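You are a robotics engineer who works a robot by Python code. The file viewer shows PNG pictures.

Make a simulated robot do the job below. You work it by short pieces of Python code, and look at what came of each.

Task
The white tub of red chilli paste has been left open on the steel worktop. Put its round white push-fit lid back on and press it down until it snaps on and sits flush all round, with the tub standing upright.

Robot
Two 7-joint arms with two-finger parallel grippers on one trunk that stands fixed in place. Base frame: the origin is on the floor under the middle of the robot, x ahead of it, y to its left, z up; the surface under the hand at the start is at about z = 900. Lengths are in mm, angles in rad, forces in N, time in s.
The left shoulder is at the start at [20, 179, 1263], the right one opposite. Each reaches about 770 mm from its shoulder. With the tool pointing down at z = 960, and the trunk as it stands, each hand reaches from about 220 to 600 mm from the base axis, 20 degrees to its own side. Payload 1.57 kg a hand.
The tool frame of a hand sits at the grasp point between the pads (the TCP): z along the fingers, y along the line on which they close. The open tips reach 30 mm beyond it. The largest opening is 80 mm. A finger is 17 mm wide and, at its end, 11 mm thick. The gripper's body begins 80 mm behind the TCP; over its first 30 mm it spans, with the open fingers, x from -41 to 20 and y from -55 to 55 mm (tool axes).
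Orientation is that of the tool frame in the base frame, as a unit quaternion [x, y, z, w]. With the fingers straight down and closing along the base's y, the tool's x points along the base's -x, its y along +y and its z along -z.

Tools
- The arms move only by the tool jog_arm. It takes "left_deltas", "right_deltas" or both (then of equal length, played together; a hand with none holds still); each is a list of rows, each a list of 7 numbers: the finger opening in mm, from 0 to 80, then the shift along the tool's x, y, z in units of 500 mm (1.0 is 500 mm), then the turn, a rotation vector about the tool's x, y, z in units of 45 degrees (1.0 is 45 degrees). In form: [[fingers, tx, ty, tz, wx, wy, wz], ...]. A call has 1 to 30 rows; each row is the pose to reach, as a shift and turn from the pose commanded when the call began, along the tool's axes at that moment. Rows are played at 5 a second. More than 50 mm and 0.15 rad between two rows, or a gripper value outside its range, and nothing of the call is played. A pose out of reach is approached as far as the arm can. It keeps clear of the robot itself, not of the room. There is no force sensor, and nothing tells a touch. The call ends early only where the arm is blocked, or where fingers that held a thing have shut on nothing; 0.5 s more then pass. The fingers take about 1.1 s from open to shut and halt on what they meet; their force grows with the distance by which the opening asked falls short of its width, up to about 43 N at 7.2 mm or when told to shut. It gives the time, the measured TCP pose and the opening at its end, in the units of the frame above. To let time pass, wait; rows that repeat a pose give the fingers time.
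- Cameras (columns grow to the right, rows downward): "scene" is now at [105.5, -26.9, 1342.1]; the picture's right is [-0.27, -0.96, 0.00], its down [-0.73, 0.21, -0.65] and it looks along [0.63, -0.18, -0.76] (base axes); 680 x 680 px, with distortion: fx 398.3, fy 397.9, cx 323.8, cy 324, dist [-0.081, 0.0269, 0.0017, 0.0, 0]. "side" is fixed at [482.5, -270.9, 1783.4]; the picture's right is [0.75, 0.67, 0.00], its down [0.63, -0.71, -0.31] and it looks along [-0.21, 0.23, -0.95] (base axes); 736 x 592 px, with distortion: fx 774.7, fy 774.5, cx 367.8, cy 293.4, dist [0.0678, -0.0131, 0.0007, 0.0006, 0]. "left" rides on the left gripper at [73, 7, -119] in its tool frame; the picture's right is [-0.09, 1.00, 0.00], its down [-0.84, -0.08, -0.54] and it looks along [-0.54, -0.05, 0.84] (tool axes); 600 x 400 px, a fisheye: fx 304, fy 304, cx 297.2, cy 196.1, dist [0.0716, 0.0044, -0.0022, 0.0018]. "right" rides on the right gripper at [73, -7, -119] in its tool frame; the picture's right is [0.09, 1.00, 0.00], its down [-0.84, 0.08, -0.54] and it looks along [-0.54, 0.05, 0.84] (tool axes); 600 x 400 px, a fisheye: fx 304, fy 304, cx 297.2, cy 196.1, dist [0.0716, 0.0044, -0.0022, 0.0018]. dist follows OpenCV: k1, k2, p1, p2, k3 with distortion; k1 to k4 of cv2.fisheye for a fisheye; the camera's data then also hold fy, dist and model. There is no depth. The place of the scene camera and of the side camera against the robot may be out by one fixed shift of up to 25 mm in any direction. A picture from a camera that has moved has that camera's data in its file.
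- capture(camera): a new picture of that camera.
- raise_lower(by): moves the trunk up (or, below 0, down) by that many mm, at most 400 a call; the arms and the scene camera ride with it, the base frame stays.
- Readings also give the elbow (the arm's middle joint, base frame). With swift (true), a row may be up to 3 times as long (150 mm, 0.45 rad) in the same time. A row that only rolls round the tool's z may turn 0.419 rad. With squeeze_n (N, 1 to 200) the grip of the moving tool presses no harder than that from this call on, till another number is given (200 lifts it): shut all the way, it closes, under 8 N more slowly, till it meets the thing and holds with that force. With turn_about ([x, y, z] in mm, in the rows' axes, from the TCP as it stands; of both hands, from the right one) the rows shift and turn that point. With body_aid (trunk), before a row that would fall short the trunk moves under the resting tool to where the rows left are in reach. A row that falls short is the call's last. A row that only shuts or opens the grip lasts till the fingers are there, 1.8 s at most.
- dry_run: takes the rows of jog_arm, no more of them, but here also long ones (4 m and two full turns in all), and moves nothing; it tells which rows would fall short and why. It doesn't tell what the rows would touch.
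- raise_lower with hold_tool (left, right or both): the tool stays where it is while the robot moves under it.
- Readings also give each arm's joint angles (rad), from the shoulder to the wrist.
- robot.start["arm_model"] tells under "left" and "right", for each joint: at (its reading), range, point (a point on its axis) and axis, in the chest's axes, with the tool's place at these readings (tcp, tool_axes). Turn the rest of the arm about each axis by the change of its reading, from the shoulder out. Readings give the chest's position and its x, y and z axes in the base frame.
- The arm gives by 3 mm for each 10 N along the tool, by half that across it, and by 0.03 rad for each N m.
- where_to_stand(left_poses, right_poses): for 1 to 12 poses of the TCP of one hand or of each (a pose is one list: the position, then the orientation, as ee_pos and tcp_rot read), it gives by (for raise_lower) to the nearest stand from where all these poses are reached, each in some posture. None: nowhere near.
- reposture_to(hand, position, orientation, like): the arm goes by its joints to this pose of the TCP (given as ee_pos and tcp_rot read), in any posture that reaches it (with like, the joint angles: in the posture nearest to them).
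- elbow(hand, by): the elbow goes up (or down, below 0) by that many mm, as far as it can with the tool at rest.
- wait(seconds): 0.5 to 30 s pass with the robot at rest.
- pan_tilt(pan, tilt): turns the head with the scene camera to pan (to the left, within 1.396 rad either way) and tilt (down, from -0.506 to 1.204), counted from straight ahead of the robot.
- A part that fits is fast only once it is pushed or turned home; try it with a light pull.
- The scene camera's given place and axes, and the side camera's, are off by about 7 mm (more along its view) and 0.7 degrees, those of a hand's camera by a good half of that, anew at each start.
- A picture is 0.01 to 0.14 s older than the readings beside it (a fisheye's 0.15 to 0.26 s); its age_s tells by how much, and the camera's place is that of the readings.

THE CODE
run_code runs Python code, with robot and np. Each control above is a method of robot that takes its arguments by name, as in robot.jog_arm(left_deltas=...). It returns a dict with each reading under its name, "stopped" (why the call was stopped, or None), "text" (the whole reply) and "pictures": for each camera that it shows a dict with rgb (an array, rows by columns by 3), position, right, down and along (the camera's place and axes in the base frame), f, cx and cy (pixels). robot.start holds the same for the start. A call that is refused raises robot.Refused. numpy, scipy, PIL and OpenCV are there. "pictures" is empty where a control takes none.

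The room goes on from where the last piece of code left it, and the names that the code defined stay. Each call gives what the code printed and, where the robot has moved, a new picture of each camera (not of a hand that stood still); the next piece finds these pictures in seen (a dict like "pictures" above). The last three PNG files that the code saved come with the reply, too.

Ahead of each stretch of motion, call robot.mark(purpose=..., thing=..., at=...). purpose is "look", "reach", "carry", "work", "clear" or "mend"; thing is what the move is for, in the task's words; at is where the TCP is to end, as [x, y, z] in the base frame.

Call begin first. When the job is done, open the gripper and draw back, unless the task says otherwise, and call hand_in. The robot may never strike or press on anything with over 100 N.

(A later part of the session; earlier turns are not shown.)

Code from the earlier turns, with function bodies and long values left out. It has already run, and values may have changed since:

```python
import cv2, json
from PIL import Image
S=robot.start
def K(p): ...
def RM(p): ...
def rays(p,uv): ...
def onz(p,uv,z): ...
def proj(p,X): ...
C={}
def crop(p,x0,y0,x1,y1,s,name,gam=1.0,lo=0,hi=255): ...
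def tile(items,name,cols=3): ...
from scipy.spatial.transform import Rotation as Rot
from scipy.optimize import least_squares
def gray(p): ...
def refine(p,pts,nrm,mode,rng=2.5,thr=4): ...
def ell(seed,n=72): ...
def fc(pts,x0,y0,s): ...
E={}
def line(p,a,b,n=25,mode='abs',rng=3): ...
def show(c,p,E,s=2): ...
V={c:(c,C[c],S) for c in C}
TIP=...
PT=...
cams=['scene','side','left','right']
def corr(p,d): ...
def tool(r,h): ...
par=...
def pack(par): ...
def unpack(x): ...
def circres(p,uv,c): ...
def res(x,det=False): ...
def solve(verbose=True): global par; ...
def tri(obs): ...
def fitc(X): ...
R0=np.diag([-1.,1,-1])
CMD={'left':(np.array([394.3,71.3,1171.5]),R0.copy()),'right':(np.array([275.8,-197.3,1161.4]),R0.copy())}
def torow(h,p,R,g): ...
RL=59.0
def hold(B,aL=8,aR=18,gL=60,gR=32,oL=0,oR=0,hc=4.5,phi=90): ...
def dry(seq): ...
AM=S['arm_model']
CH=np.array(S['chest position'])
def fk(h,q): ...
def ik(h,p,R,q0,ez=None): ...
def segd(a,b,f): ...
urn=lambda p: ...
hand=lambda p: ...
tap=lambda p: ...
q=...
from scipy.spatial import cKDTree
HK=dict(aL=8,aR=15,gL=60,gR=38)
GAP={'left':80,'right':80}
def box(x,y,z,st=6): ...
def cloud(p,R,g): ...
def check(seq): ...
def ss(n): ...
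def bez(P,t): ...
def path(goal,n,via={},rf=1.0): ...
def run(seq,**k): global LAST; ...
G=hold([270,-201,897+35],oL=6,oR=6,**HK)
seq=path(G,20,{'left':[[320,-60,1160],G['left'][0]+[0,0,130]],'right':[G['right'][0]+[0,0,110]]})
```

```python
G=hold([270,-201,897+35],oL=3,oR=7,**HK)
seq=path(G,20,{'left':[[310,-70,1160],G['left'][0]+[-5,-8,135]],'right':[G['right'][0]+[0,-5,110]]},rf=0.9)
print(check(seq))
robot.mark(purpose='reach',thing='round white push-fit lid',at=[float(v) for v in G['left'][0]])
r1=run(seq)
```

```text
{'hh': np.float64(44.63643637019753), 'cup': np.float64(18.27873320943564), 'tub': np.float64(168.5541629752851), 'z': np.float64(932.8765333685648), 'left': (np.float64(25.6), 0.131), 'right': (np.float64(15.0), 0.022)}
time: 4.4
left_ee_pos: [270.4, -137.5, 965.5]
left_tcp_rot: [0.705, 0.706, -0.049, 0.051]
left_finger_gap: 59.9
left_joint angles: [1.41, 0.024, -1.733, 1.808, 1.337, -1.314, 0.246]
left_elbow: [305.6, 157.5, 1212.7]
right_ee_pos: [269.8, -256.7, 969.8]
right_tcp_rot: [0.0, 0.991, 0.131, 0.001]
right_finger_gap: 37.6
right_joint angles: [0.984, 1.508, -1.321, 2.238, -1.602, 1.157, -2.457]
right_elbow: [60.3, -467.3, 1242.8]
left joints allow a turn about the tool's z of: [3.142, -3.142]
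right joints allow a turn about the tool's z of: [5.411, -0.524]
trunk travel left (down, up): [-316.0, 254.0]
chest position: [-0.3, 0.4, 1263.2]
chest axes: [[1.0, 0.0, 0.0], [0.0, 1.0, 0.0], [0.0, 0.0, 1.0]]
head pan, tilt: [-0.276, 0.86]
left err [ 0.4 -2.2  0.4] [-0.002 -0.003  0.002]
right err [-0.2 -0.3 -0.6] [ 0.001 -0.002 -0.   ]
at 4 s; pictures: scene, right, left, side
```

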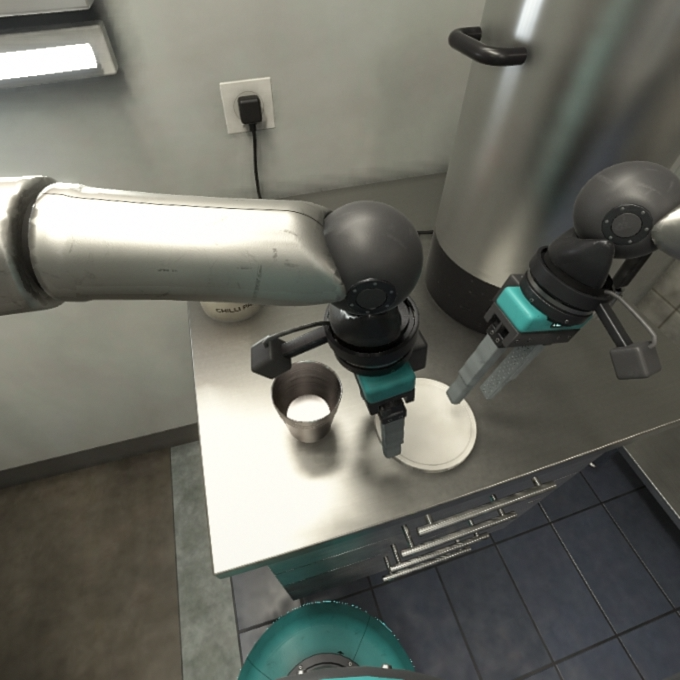

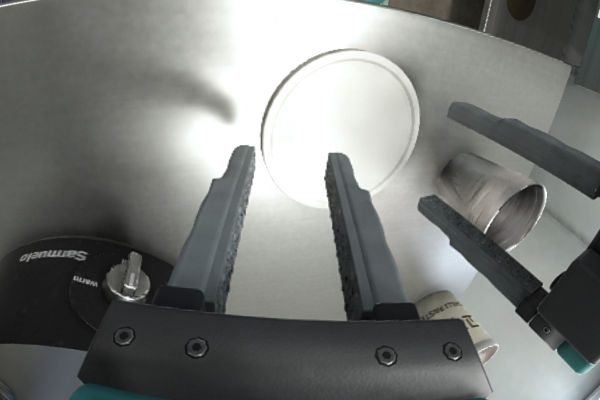

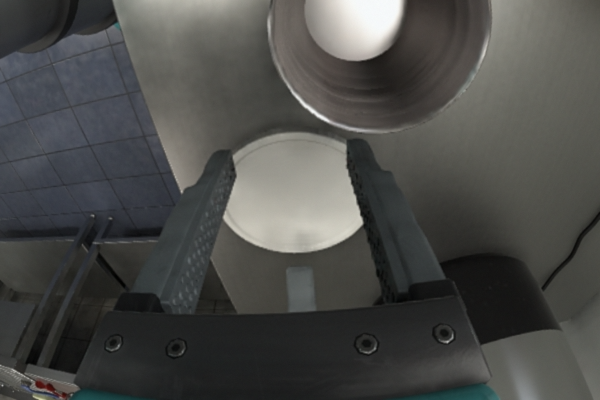

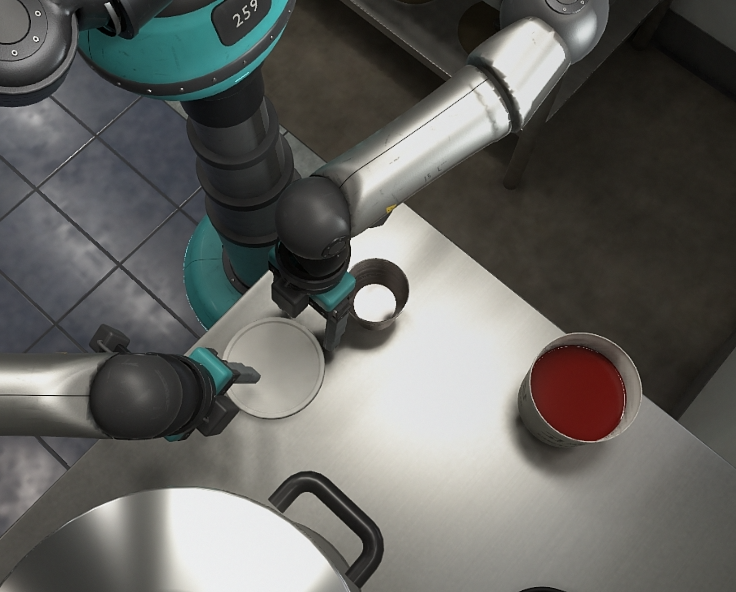

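```python
def grab(tag,r,cs=cams,n=3):
    for c in cs:
        ims=[]
        for i in range(n):
            q=robot.capture(camera=c)['pictures'][c]; ims.append(q['rgb'].astype(float))
        q=dict(q); q['rgb']=np.mean(ims,0).round().astype(np.uint8); V[c+tag]=(c,q,r)
def Wv(k):
    c,p,r=V[k]; w=corr(p,par[c])
    return corr(w,par['v_'+k]) if 'v_'+k in par else w
def circ(c,n=120,a0=0,a1=360):
    t=np.radians(np.linspace(a0,a1,n,endpoint=False)); return np.c_[c[0]+c[3]*np.cos(t),c[1]+c[3]*np.sin(t),np.full(n,c[2])]
def tips(r,h):
    t,R=tool(r,h); return np.array([t+R@[sx*par['tip'][0],sy*r[h+'_finger_gap']/2,par['tip'][1]] for sx in(1,-1) for sy in(1,-1)])
def over(k,x0,y0,x1,y1,s,sets,name=None,gam=1.0):
    w=Wv(k); a=(255*(w['rgb'][y0:y1,x0:x1]/255.)**gam).astype(np.uint8); im=cv2.resize(a,None,fx=s,fy=s,interpolation=cv2.INTER_CUBIC)
    for X,col in zip(sets,[(255,0,0),(0,0,255),(0,200,0),(255,0,255),(255,160,0)]):
        for q in proj(w,X): cv2.circle(im,(int((q[0]-x0+.5)*s),int((q[1]-y0+.5)*s)),1,col,-1)
    if name: Image.fromarray(im).save(name)
    return im
grab('1',r1)
T=np.r_[tips(r1,'left'),tips(r1,'right')]
over('right1',220,35,480,225,5,[circ(par['lid'],60),T],'a.png',1.5)
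over('left1',195,110,395,290,6,[circ(par['lid'],60),T,circ(par['cup'])],'b.png')
over('scene1',360,360,510,480,7,[circ(par['lid'],60),T],'c.png')
```

```text
at 4 s; pictures: a.png, b.png, c.png
```

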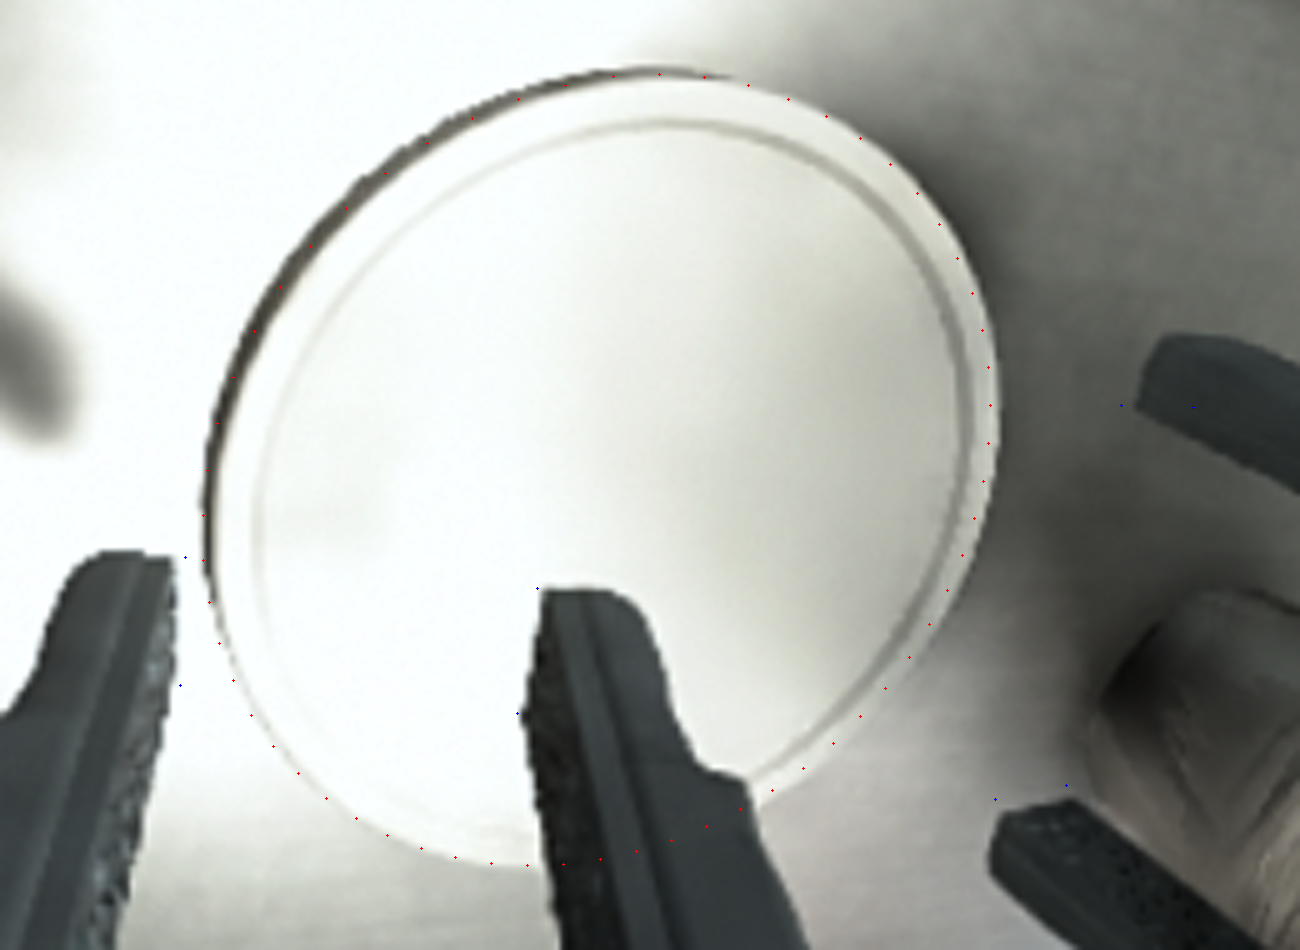

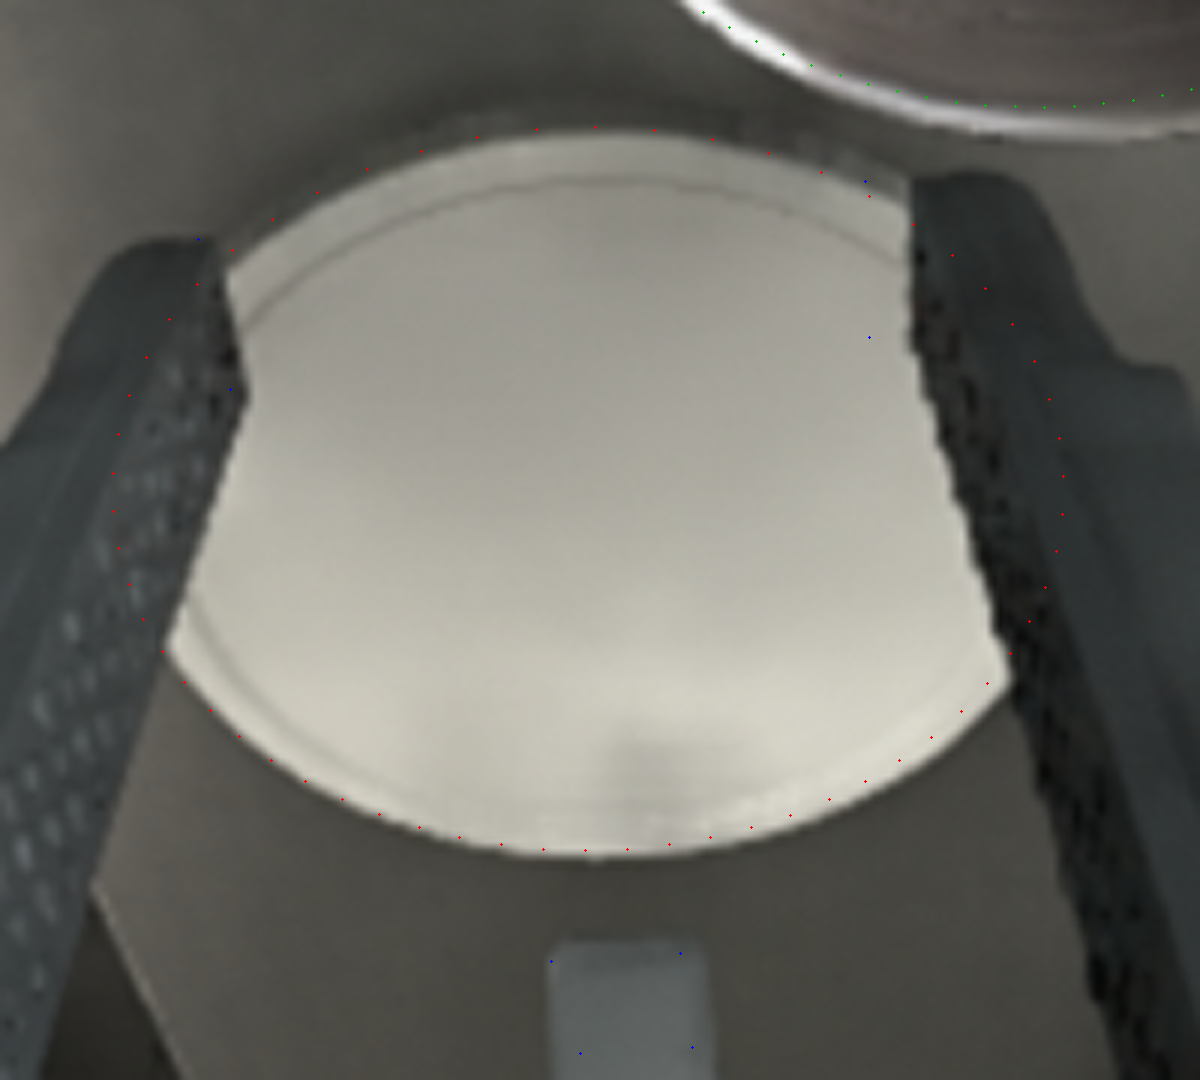

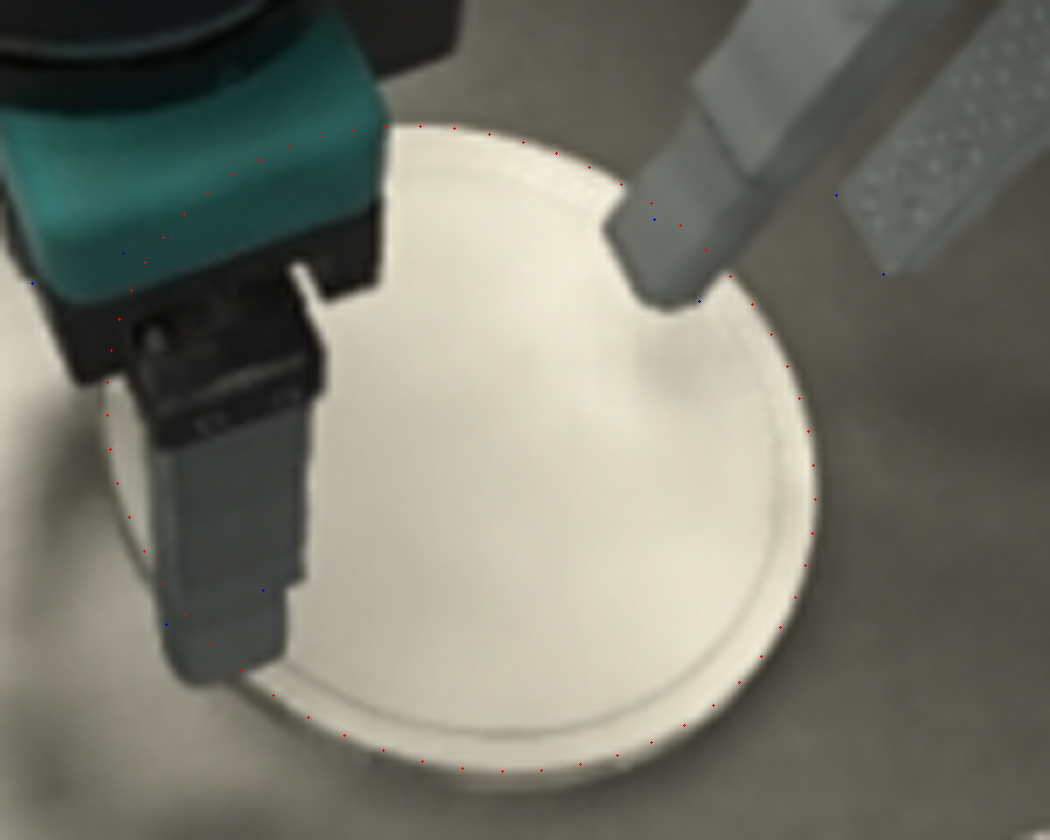

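```python
MOUNT={}
for h in('left','right'):
    t,R=tool(S,h); p=C[h]; MOUNT[h]=(R.T@(p['position']-t),R.T@RM(p)); print(MOUNT[h][0])
def toolfromcam(h,p):
    R=RM(p)@MOUNT[h][1].T; return p['position']-R@MOUNT[h][0],R
for h in('left','right'):
    for p in (V[h+'1'][1],seen[h]):
        t,R=toolfromcam(h,p); print(h,t,t-CMD[h][0],Rot.from_matrix(R@CMD[h][1].T).as_rotvec())
    print('fk',fk(h,r1[h+'_joint angles'])[0])
print(r1['pictures'].keys()); print(robot.capture(camera='left')['text']); print(V['scene1'][1]['position'],V['scene1'][1]['along'])
```

```text
[  73.711    6.394 -118.053]
[  73.5   -5.7 -118.8]
left [ 273.319 -137.342  965.785] [ 3.319 -1.996  0.655] [ 0.003 -0.004  0.002]
left [ 273.319 -137.342  965.785] [ 3.319 -1.996  0.655] [ 0.003 -0.004  0.002]
fk [ 271.743 -135.899  966.303]
right [ 269.342 -257.63   969.65 ] [-0.658 -1.218 -0.745] [ 0.001 -0.003  0.001]
right [ 269.342 -257.63   969.65 ] [-0.658 -1.218 -0.745] [ 0.001 -0.003  0.001]
fk [ 269.331 -255.367  970.967]
dict_keys([])
taken
[ 105.5  -26.9 1341.8] [ 0.627 -0.177 -0.759]
at 4 s; pictures: none, as the robot has not moved
```

```python
def nomR(s):
    a=np.radians(5.2)*s; b=np.radians(32.82); Z=Rot.from_euler('z',a).as_matrix()
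    return Z@np.array([[0,1,0],[-np.cos(b),0,-np.sin(b)],[-np.sin(b),0,np.cos(b)]]).T
MOUNT={'left':(np.array([73.3,6.67,-118.8]),nomR(1)),'right':(np.array([73.3,-6.67,-118.8]),nomR(-1))}
def tag(k): return k[len(V[k][0]):]
def hp(a,h,tg):
    t,R=toolfromcam(h,V[h+tg][1]); d=a.get('h_'+h+tg,np.zeros(6)); return t+d[:3],Rot.from_rotvec(d[3:]).as_matrix()@R
def Wa(a,k):
    c,p,r=V[k]
    if c in MOUNT:
        t,R=hp(a,c,tag(k)); p=dict(p); p['position']=t+R@MOUNT[c][0]; p['right'],p['down'],p['along']=(R@MOUNT[c][1]).T
    return corr(p,a[c])
def Wv(k): return Wa(par,k)
def tips(tg,h,a=None):
    a=a or par; t,R=hp(a,h,tg); g=V[h+tg][2][h+'_finger_gap']+a.get('g_'+h+tg,[0])[0]
    return np.array([t+R@[sx*a['tip'][0],sy*g/2,a['tip'][1]] for sx in(1,-1) for sy in(1,-1)])
def getc(a,f):
    if f=='lidb': return np.r_[a['lid'][:2],a['tab'][0],a['lid'][3]+a['dr'][0]]
    return a[f]
def res(x,det=False):
    a=unpack(x); o={}; W={k:Wa(a,k) for k in V}
    for k,(c,p,r) in V.items():
        if 'h_'+k in a:
            t,R=hp(a,c,tag(k)); t0,R0_=tool(r,c); sg=[.9,.9,.9,.002,.002,.002]
            o['pv',k]=a['h_'+k]/sg; o['pr',k]=np.r_[t-t0,Rot.from_matrix(R@R0_.T).as_rotvec()]/sg; o['pg',k]=a['g_'+k]/1.5
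    for c in cams: o['prior',c]=a[c]/([12,12,12,.008,.008,.008] if c in('scene','side') else [2.5,2.5,3,.005,.005,.005])
    for (k,f),uv in E.items():
        if f in('front','ledge'):
            z,xf,yl,an=a['tab']; X=onz(W[k],uv,z); d=X[:,:2]-[xf,yl]; sc=W[k]['f']/np.linalg.norm(X-W[k]['position'],axis=1)
            o[k,f]=(d@([np.cos(an),np.sin(an)] if f=='front' else [-np.sin(an),np.cos(an)]))*sc/1.5
        else: o[k,f]=circres(W[k],uv,getc(a,f))/(1.5 if f=='cup' else 0.8)
    for i,(k,h,sx,sy,u,v) in enumerate(TIP):
        X=tips(tag(k),h,a)[(sx<0)*2+(sy<0)]
        o['tip',i,k,h]=(proj(W[k],X)[0]-[u,v])/(0.7 if V[k][0]==h else 1.0)
    for n,ob in PT.items():
        X=np.r_[a[n],a['tab'][0]] if len(a[n])==2 else a[n]
        for k,u,v in ob: o[n,k]=(proj(W[k],X)[0]-[u,v])/1.0
    o['tp']=(a['tip']-[7.5,30])/[1,0.7]; o['dr']=(a['dr']-0.1)/0.3
    return o if det else np.concatenate(list(o.values()))
def addv(tg,hs=('left','right')):
    for h in hs: par['h_'+h+tg]=np.zeros(6); par['g_'+h+tg]=np.zeros(1)
addv('');addv('1'); par['dr']=np.zeros(1)
def edge(k,X,mode,rng=3,thr=4,mask=None):
    w=Wv(k); pts=proj(w,X); d=np.gradient(pts,axis=0); nr=np.c_[d[:,1],-d[:,0]]; nr/=np.linalg.norm(nr,axis=1)[:,None]
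    if ((pts-pts.mean(0))*nr).sum()<0: nr=-nr
    v=refine(w,pts,nr,mode,rng,thr)
    return v if mask is None else v[mask(v[:,0],v[:,1])]
E['right1','lid']=edge('right1',circ(par['lid'],90),'fall',3.5,mask=lambda u,v:~((u>322)&(u<376)&(v>150)))
E['left1','lid']=edge('left1',circ(par['lid'],90),'fall',3.5,mask=lambda u,v:((v<160)&(u>238)&(u<342))|((v>226)&(u<358)))
E['right1','lidb']=edge('right1',circ(getc(par,'lidb'),25,185,275),'rise',3.5,15)
E['scene','lidb']=edge('scene',circ(getc(par,'lidb'),25,80,160),'rise',2,8)
E['left1','cup']=edge('left1',circ(par['cup']+[0,-1,0,.3],40,215,320),'ridge',5,2)
def tp(k,h,sx,sy,u,v,x0,y0,s): TIP.append((k,h,sx,sy,*fc([u,v],x0,y0,s)))
for a in [('right',1,-1,174,557),('right',1,1,543,590),('right',-1,1,523,714),('left',-1,-1,1135,407),('left',-1,1,998,815),('left',1,1,1072,798)]: tp('right1',*a,220,35,5)
for a in [('left',1,-1,216,238),('left',-1,-1,251,394),('left',1,1,911,180),('left',-1,1,910,337)]: tp('left1',*a,195,110,6)
for a in [('right',-1,-1,838,196),('right',1,-1,890,276)]: tp('scene1',*a,360,360,7)
solve()
```

```text
scene [ 7.623 10.507  1.634 -0.008 -0.006  0.008] +- [1.435 1.157 1.257 0.002 0.003 0.002]
side [-1.922  7.306  5.948  0.007 -0.001 -0.002] +- [2.56  3.17  2.312 0.004 0.003 0.003]
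left [ 3.622  1.501  1.546 -0.005  0.004 -0.001] +- [0.477 0.61  0.907 0.002 0.003 0.002]
right [ 3.096  0.665  0.015  0.003  0.004 -0.   ] +- [0.538 0.628 1.037 0.003 0.003 0.002]
lid [ 269.476 -200.507  906.892   58.855] +- [0.568 0.545 0.925 0.175]
tub [540.935 -11.625 999.431  55.396] +- [0.957 0.795 1.136 0.183]
cup [309.305 -70.399 972.944  37.037] +- [0.555 0.544 0.998 0.211]
tab [898.019 180.544  57.982   0.   ] +- [1.145 0.85  0.826 0.003]
tip [ 7.823 29.683] +- [0.126 0.737]
c1 [180.084  58.565] +- [1.028 1.046]
c2 [794.788  60.154] +- [3.789 2.034]
h_left [ 0.128 -0.38   0.758  0.001  0.001  0.001] +- [0.56  0.712 0.604 0.001 0.002 0.001]
g_left [1.012] +- [0.507]
h_right [ 0.338  0.304 -0.19   0.001  0.    -0.001] +- [0.496 0.616 0.521 0.001 0.001 0.001]
g_right [2.373] +- [0.616]
h_left1 [-1.625  0.567  0.19  -0.001  0.001  0.001] +- [0.569 0.545 0.526 0.002 0.001 0.002]
g_left1 [1.803] +- [0.452]
h_right1 [ 0.14  -0.659 -0.269 -0.     0.    -0.001] +- [0.501 0.61  0.531 0.001 0.001 0.002]
g_right1 [1.705] +- [0.523]
dr [-0.071] +- [0.204]
{('pv', 'left'): 0.48, ('pr', 'left'): 0.62, ('pg', 'left'): 0.67, ('pv', 'right'): 0.31, ('pr', 'right'): 0.62, ('pg', 'right'): 1.58, ('pv', 'left1'): 0.86, ('pr', 'left1'): 0.56, ('pg', 'left1'): 1.2, ('pv', 'right1'): 0.37, ('pr', 'right1'): 0.52, ('pg', 'right1'): 1.14, ('prior', 'scene'): 0.8, ('prior', 'side'): 0.49, ('prior', 'left'): 0.86, ('prior', 'right'): 0.67, ('scene', 'lid'): 0.3, ('side', 'lid'): 0.52, ('left', 'lid'): 0.51, ('right', 'lid'): 0.51, ('scene', 'tub'): 0.37, ('side', 'tub'): 0.33, ('left', 'tub'): 0.5, ('scene', 'front'): 0.2, ('scene', 'ledge'): 0.13, ('side', 'front'): 0.22, ('side', 'ledge'): 0.25, ('right', 'front'): 0.22, ('right', 'ledge'): 0.24, ('left', 'ledge'): 0.14, ('scene', 'cup'):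 0.59, ('side', 'cup'): 0.41, ('left', 'cup'): 0.52, ('right', 'cup'): 1.55, ('right1', 'lid'): 0.48, ('left1', 'lid'): 0.24, ('right1', 'lidb'): 0.41, ('scene', 'lidb'): 0.25, ('left1', 'cup'): 0.45, ('tip', 0, 'scene', 'left'): 0.66, ('tip', 1, 'scene', 'left'): 0.53, ('tip', 2, 'scene', 'left'): 0.75, ('tip', 3, 'scene', 'right'): 1.3, ('tip', 4, 'scene', 'right'): 0.24, ('tip', 5, 'scene', 'right'): 0.11, ('tip', 6, 'right', 'right'): 0.17, ('tip', 7, 'right', 'right'): 2.77, ('tip', 8, 'right', 'right'): 0.64, ('tip', 9, 'right', 'right'): 0.3, ('tip', 10, 'right', 'left'): 0.29, ('tip', 11, 'right', 'left'): 0.1, ('tip', 12, 'right', 'left'): 0.36, ('tip', 13, 'left', 'left'): 0.5, ('tip', 14, 'left', 'left'): 0.04, ('tip', 15, 'left', 'left'): 0.51, ('tip', 16, 'left', 'left'): 0.44, ('tip', 17, 'side', 'right'): 1.74, ('tip', 18, 'right1', 'right'): 0.5, ('tip', 19, 'right1', 'right'): 0.9, ('tip', 20, 'right1', 'right'): 0.32, ('tip', 21, 'right1', 'left'): 1.09, ('tip', 22, 'right1', 'left'): 0.94, ('tip', 23, 'right1', 'left'): 0.64, ('tip', 24, 'left1', 'left'): 0.19, ('tip', 25, 'left1', 'left'): 0.83, ('tip', 26, 'left1', 'left'): 0.27, ('tip', 27, 'left1', 'left'): 0.3, ('tip', 28, 'scene1', 'right'): 0.63, ('tip', 29, 'scene1', 'right'): 0.29, ('c1', 'scene'): 0.22, ('c1', 'side'): 0.37, ('c1', 'right'): 0.18, ('c2', 'scene'): 0.58, ('c2', 'left'): 0.48, 'tp': 0.39, 'dr': 0.57}
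at 4 s; pictures: none, as the robot has not moved
```

```python
OFF={'left':np.array([-1.2,1.4,-0.5]),'right':np.array([0.3,1.0,0.8])}
def H(B,**k):
    g=hold(B,**{**HK,**k}); return {h:(g[h][0]+OFF[h],g[h][1],g[h][2]) for h in g}
B0=np.array([269.5,-200.5,898.2])
G=H(B0,oL=4,oR=4)
seq=path(G,6,{'left':[G['left'][0]+[0,0,20]]}); print(check(seq))
robot.mark(purpose='reach',thing='round white push-fit lid',at=[float(v) for v in G['left'][0]])
r2=run(seq)
def state(tg,r):
    grab(tg,r); addv(tg)
    for h in CMD:
        t,R=toolfromcam(h,V[h+tg][1]); t0,R0_=tool(r,h); par['h_'+h+tg][:3]=(t0-t)/2; par['h_'+h+tg][3:]=Rot.from_matrix(R0_@R.T).as_rotvec()/2; par['g_'+h+tg][0]=1.7
        print(h,'cam err',(t-CMD[h][0]).round(1),Rot.from_matrix(R@CMD[h][1].T).as_rotvec().round(4),'fk err',(fk(h,r[h+'_joint angles'])[0]-CH+r['chest position']-CMD[h][0]).round(1))
state('2',r2)
T=np.r_[tips('2','left'),tips('2','right')]
over('right2',210,50,490,260,5,[circ(par['lid'],60),T,circ(getc(par,'lidb'),60)],'a.png',1.2)
over('left2',195,110,395,310,5,[circ(par['lid'],60),T,circ(getc(par,'lidb'),60)],'b.png',.8)
over('scene2',360,360,510,490,7,[circ(par['lid'],60),T],'c.png')
```

```text
{'hh': np.float64(42.83001423626355), 'cup': np.float64(10.435807781297308), 'tub': np.float64(180.24002305709723), 'z': np.float64(899.8765333685648), 'left': (np.float64(8.6), 0.0), 'right': (np.float64(8.0), 0.0)}
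time: 6.0
left_ee_pos: [269.1, -133.9, 931.7]
left_tcp_rot: [0.705, 0.706, -0.048, 0.051]
left_finger_gap: 59.9
left_joint angles: [1.346, 0.026, -1.792, 1.784, 1.262, -1.267, 0.244]
left_elbow: [302.9, 157.8, 1191.2]
right_ee_pos: [270.1, -251.7, 937.1]
right_tcp_rot: [0.0, 0.991, 0.132, 0.0]
right_finger_gap: 37.6
right_joint angles: [0.922, 1.457, -1.365, 2.196, -1.686, 1.084, -2.443]
right_elbow: [73.5, -466.3, 1232.1]
left joints allow a turn about the tool's z of: [3.316, -3.316]
right joints allow a turn about the tool's z of: [5.411, -0.524]
trunk travel left (down, up): [-316.0, 254.0]
chest position: [-0.2, 0.5, 1263.2]
chest axes: [[1.0, 0.0, -0.0001], [0.0, 1.0, -0.0001], [0.0001, 0.0001, 1.0]]
head pan, tilt: [-0.276, 0.86]
left err [ 0.8 -1.5  0.9] [-0.001 -0.004  0.002]
right err [ 0.3  0.2 -0.3] [0.003 0.    0.   ]
left cam err [ 0.3 -1.  -0.6] [-0.003 -0.003 -0.003] fk err [ 0.3 -0.1  0.8]
right cam err [-0.6  1.1  0.5] [-0.001  0.001  0.004] fk err [0.2 1.  0.6]
at 6 s; pictures: scene, right, left, side, a.png, b.png, c.png
```

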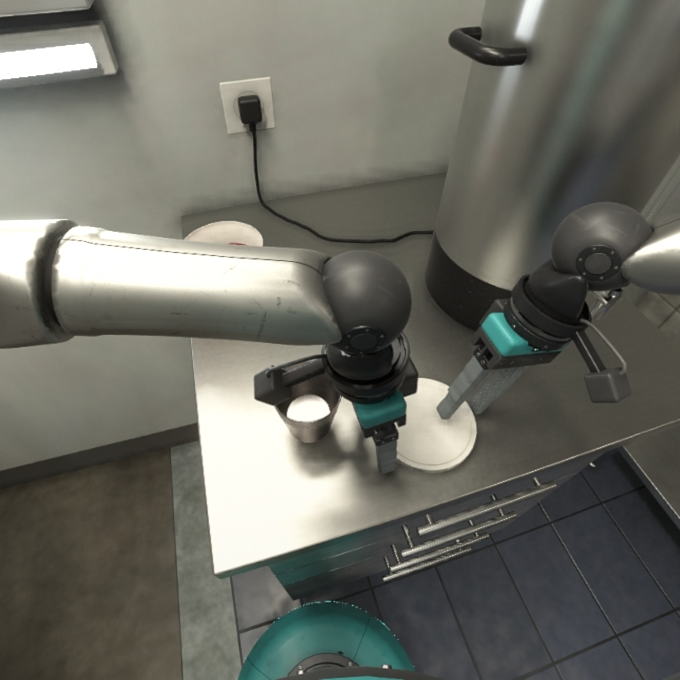

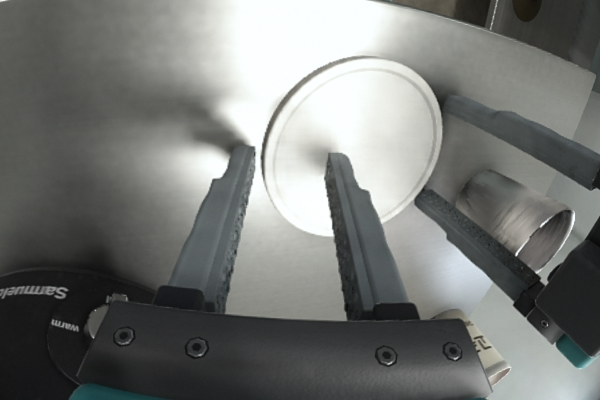

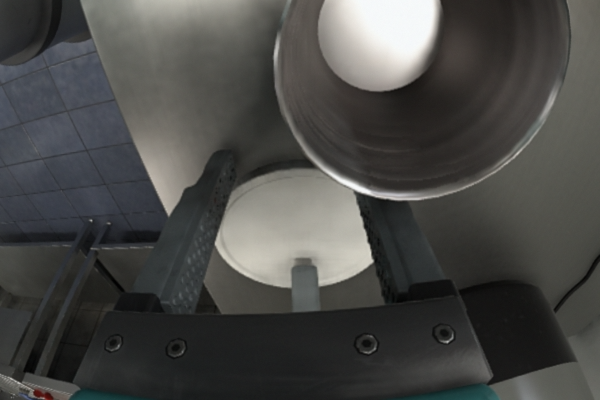

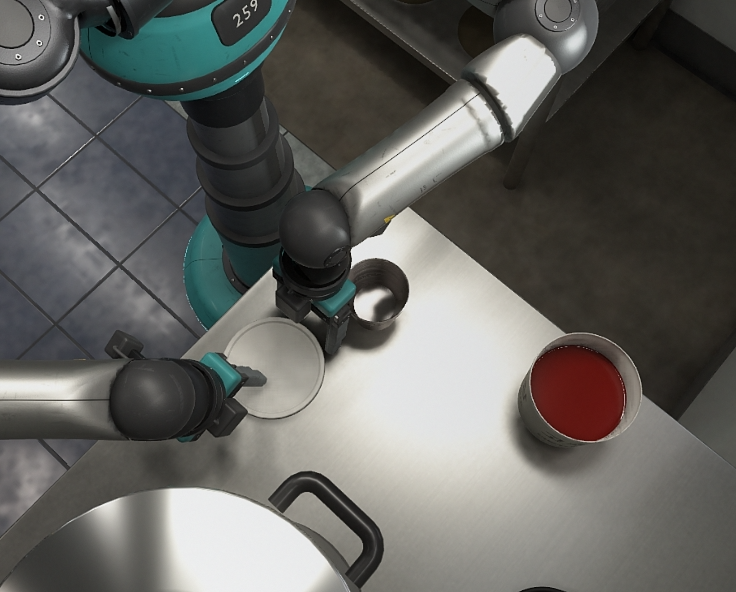

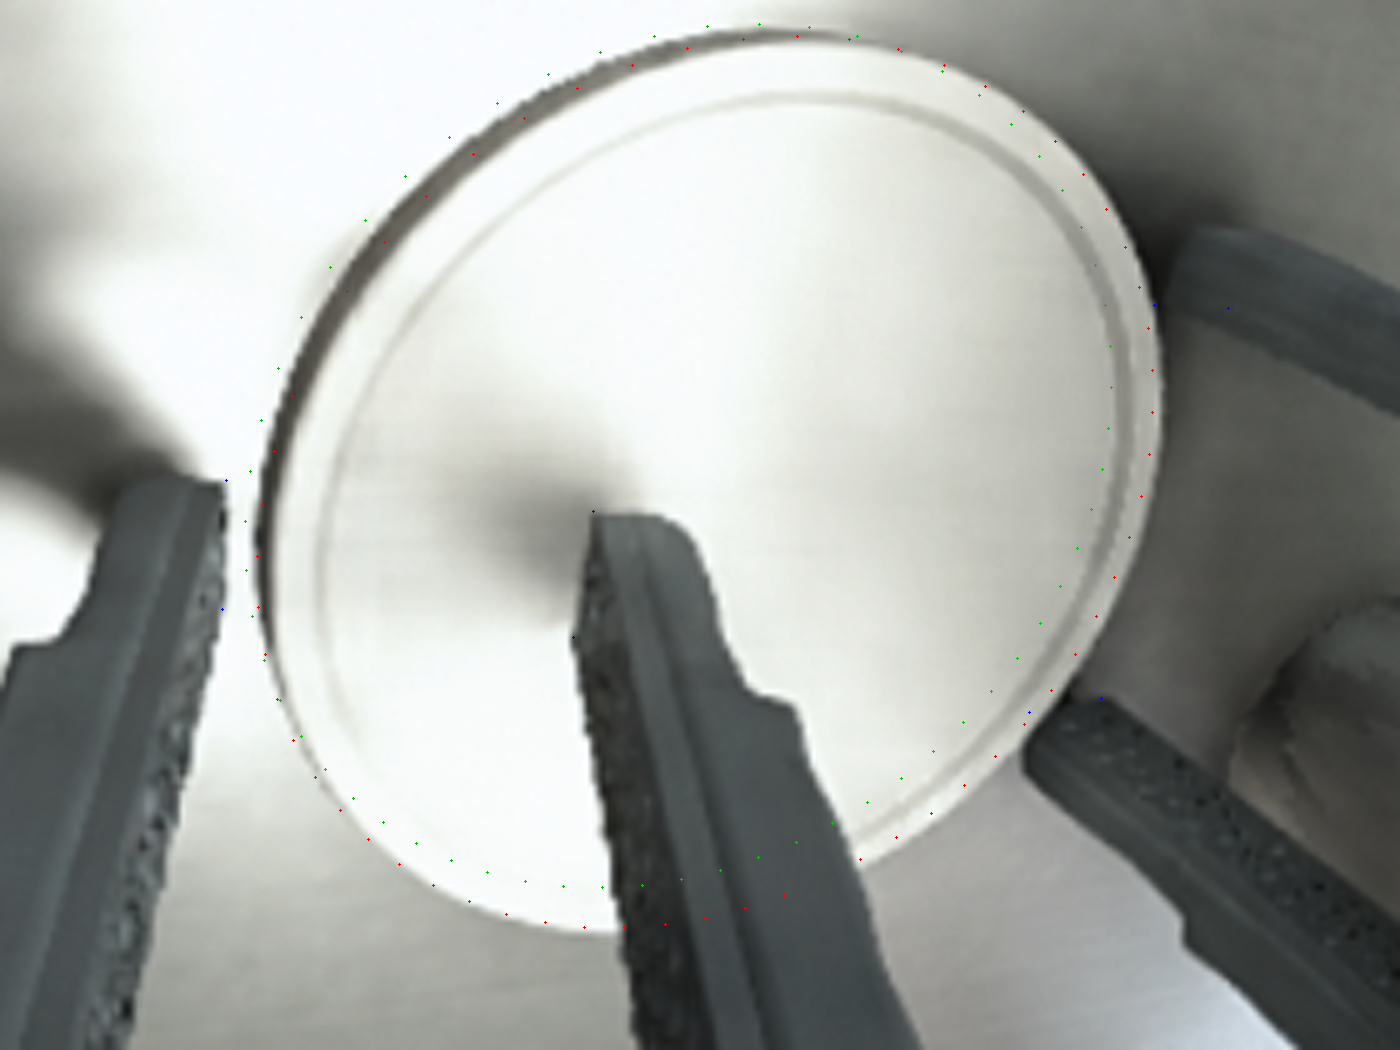

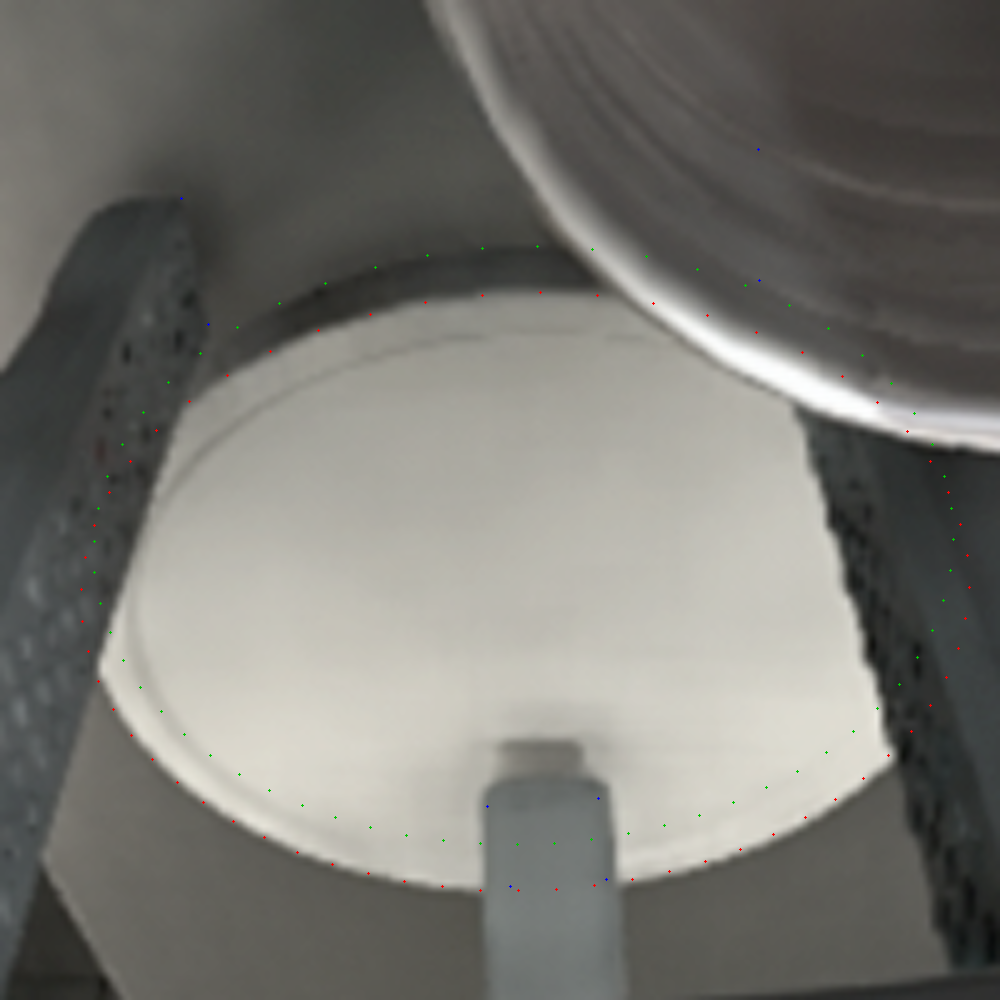

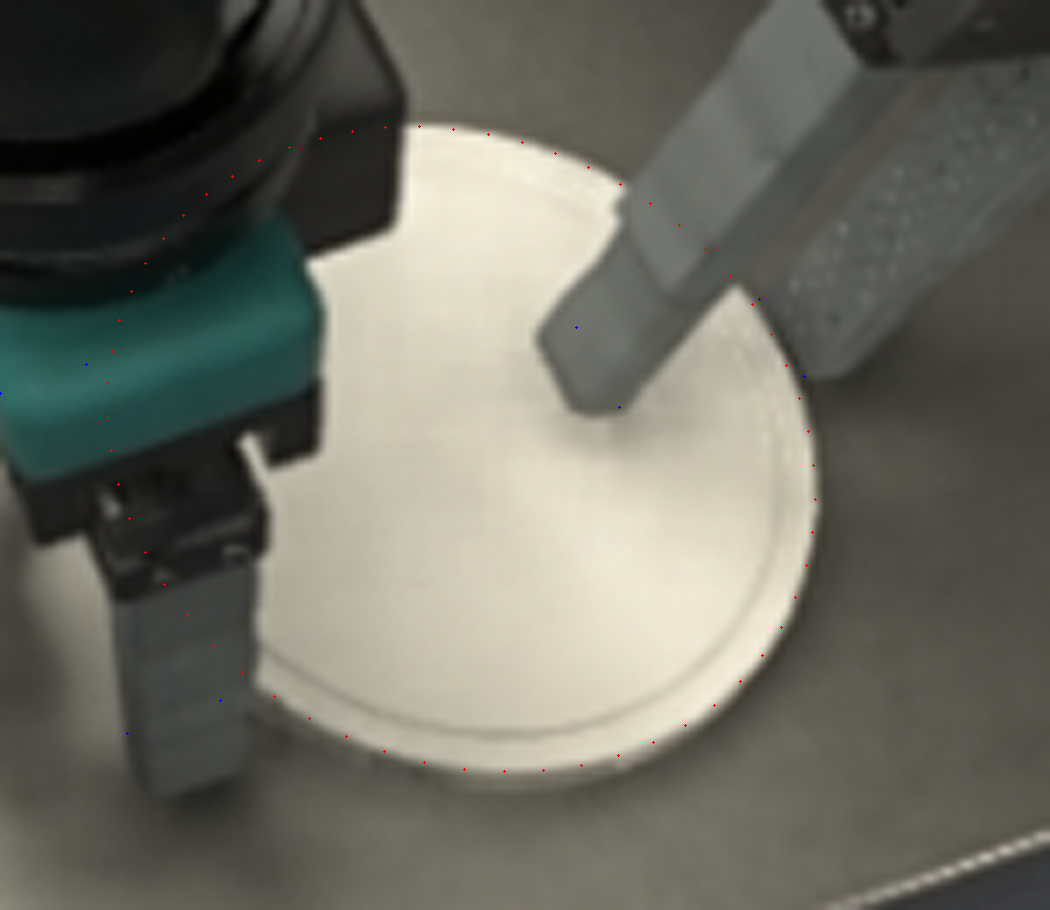

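```python
E['right2','lid']=edge('right2',circ(par['lid'],90),'fall',4,mask=lambda u,v:~((u>328)&(u<386)&(v>150)))
E['left2','lid']=edge('left2',circ(par['lid'],90),'fall',3.5,mask=lambda u,v:((v<200)&(u>236)&(u<312))|((v>250)&(u<370)))
E['right2','lidb']=edge('right2',circ(getc(par,'lidb'),25,185,265),'rise',4,15)
E['left2','lidb']=edge('left2',circ(getc(par,'lidb'),10,88,114),'rise',3,2)
OWN={'right':[t for t in TIP if t[0]=='right1' and t[1]=='right'],'left':[t for t in TIP if t[0]=='left1' and t[1]=='left']}
for a in [('right',1,-1,226,484),('right',1,1,594,515),('right',-1,1,572,640),('left',1,1,1108,698)]: tp('right2',*a,210,50,5)
for t in OWN['left']: TIP.append(('left2',)+t[1:])
solve(False)
for h in CMD:
    T=tips('2',h); print(h,T,np.hypot(*(T[:,:2]-par['lid'][:2]).T))
```

```text
scene [ 7.437 10.279  2.206 -0.008 -0.006  0.009] +- [1.401 1.166 1.233 0.002 0.003 0.002]
side [-1.896  7.178  7.234  0.007 -0.001 -0.002] +- [2.547 3.127 2.221 0.004 0.003 0.002]
left [ 3.726  1.427  1.84  -0.006  0.003 -0.   ] +- [0.428 0.606 0.911 0.002 0.002 0.002]
right [2.948 0.587 0.355 0.004 0.004 0.   ] +- [0.462 0.602 1.002 0.002 0.003 0.002]
lid [ 269.693 -200.1    907.229   58.74 ] +- [0.431 0.396 0.877 0.156]
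tub [540.684 -11.621 999.701  55.295] +- [0.887 0.741 1.117 0.171]
cup [309.491 -70.225 973.149  36.969] +- [0.472 0.471 0.994 0.207]
tab [898.386 180.957  57.973   0.   ] +- [0.98  0.77  0.723 0.003]
tip [ 7.816 29.531] +- [0.106 0.799]
c1 [180.493  58.564] +- [0.955 0.966]
c2 [794.226  59.939] +- [3.667 1.952]
h_left [ 0.184 -0.421  0.641  0.001  0.001  0.001] +- [0.551 0.685 0.576 0.001 0.002 0.001]
g_left [0.806] +- [0.489]
h_right [ 0.526  0.565 -0.26   0.001 -0.    -0.001] +- [0.485 0.586 0.511 0.001 0.001 0.001]
g_right [2.122] +- [0.572]
h_left1 [-1.377  0.789  0.322 -0.001  0.     0.001] +- [0.458 0.455 0.466 0.002 0.001 0.002]
g_left1 [1.65] +- [0.439]
h_right1 [ 0.399 -0.168 -0.039 -0.     0.    -0.001] +- [0.402 0.444 0.437 0.001 0.001 0.002]
g_right1 [1.567] +- [0.511]
dr [-0.065] +- [0.164]
h_left2 [-0.249 -0.251  0.687  0.001 -0.     0.002] +- [0.466 0.448 0.543 0.002 0.001 0.002]
g_left2 [1.54] +- [0.464]
h_right2 [ 0.342 -1.299 -0.624  0.002  0.    -0.002] +- [0.414 0.455 0.474 0.002 0.001 0.002]
g_right2 [1.501] +- [0.492]
left [[ 299.187 -130.136  900.66 ]
 [ 237.748 -130.06   900.455]
 [ 299.161 -145.612  902.86 ]
 [ 237.721 -145.536  902.655]] [75.927 76.981 61.946 63.241]
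right [[ 261.641 -225.566  913.848]
 [ 261.717 -263.324  903.691]
 [ 277.272 -225.531  913.838]
 [ 277.349 -263.29   903.681]] [26.708 63.725 26.537 63.652]
at 6 s; pictures: none, as the robot has not moved
```

```python
OFF['left']+=[1.2,0,-0.1]; OFF['right']+=[0.2,0,-0.8]
SQ=dict(oL=-2.6,oR=-2.3)
G=H(B0,**SQ); seq=path(G,5)
robot.mark(purpose='reach',thing='round white push-fit lid',at=[float(v) for v in G['left'][0]])
r3=run(seq); state('3',r3)
T=np.r_[tips('3','left'),tips('3','right')]
over('right3',210,50,490,260,5,[circ(par['lid'],60),T,circ(getc(par,'lidb'),60)],'a.png',1.2)
over('left3',195,110,395,310,5,[circ(par['lid'],60),T,circ(getc(par,'lidb'),60)],'b.png',.8)
```

```text
time: 7.1
left_ee_pos: [272.1, -136.9, 931.0]
left_tcp_rot: [0.704, 0.707, -0.046, 0.046]
left_finger_gap: 60.1
left_joint angles: [1.344, 0.005, -1.789, 1.754, 1.272, -1.276, 0.237]
left_elbow: [302.7, 150.5, 1191.2]
right_ee_pos: [269.3, -248.8, 936.7]
right_tcp_rot: [0.001, 0.992, 0.124, -0.001]
right_finger_gap: 38.3
right_joint angles: [0.92, 1.445, -1.363, 2.203, -1.709, 1.096, -2.414]
right_elbow: [73.9, -463.9, 1227.2]
left joints allow a turn about the tool's z of: [3.316, -3.316]
right joints allow a turn about the tool's z of: [5.411, -0.524]
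trunk travel left (down, up): [-316.0, 254.0]
chest position: [-0.6, 0.6, 1263.2]
chest axes: [[1.0, 0.0, 0.0002], [0.0, 1.0, -0.0002], [-0.0002, 0.0002, 1.0]]
head pan, tilt: [-0.276, 0.86]
left err [2.6 2.1 0.3] [0.009 0.    0.004]
right err [-0.7 -3.2  0.1] [-0.013  0.002 -0.002]
left cam err [ 0.6  2.3 -0.6] [ 0.01  -0.002  0.001] fk err [0.3 2.2 0.4]
right cam err [ 0.1 -3.   1.4] [-0.012 -0.001  0.001] fk err [-0.2 -3.   0.3]
at 7 s; pictures: scene, left, side, a.png, b.png
```

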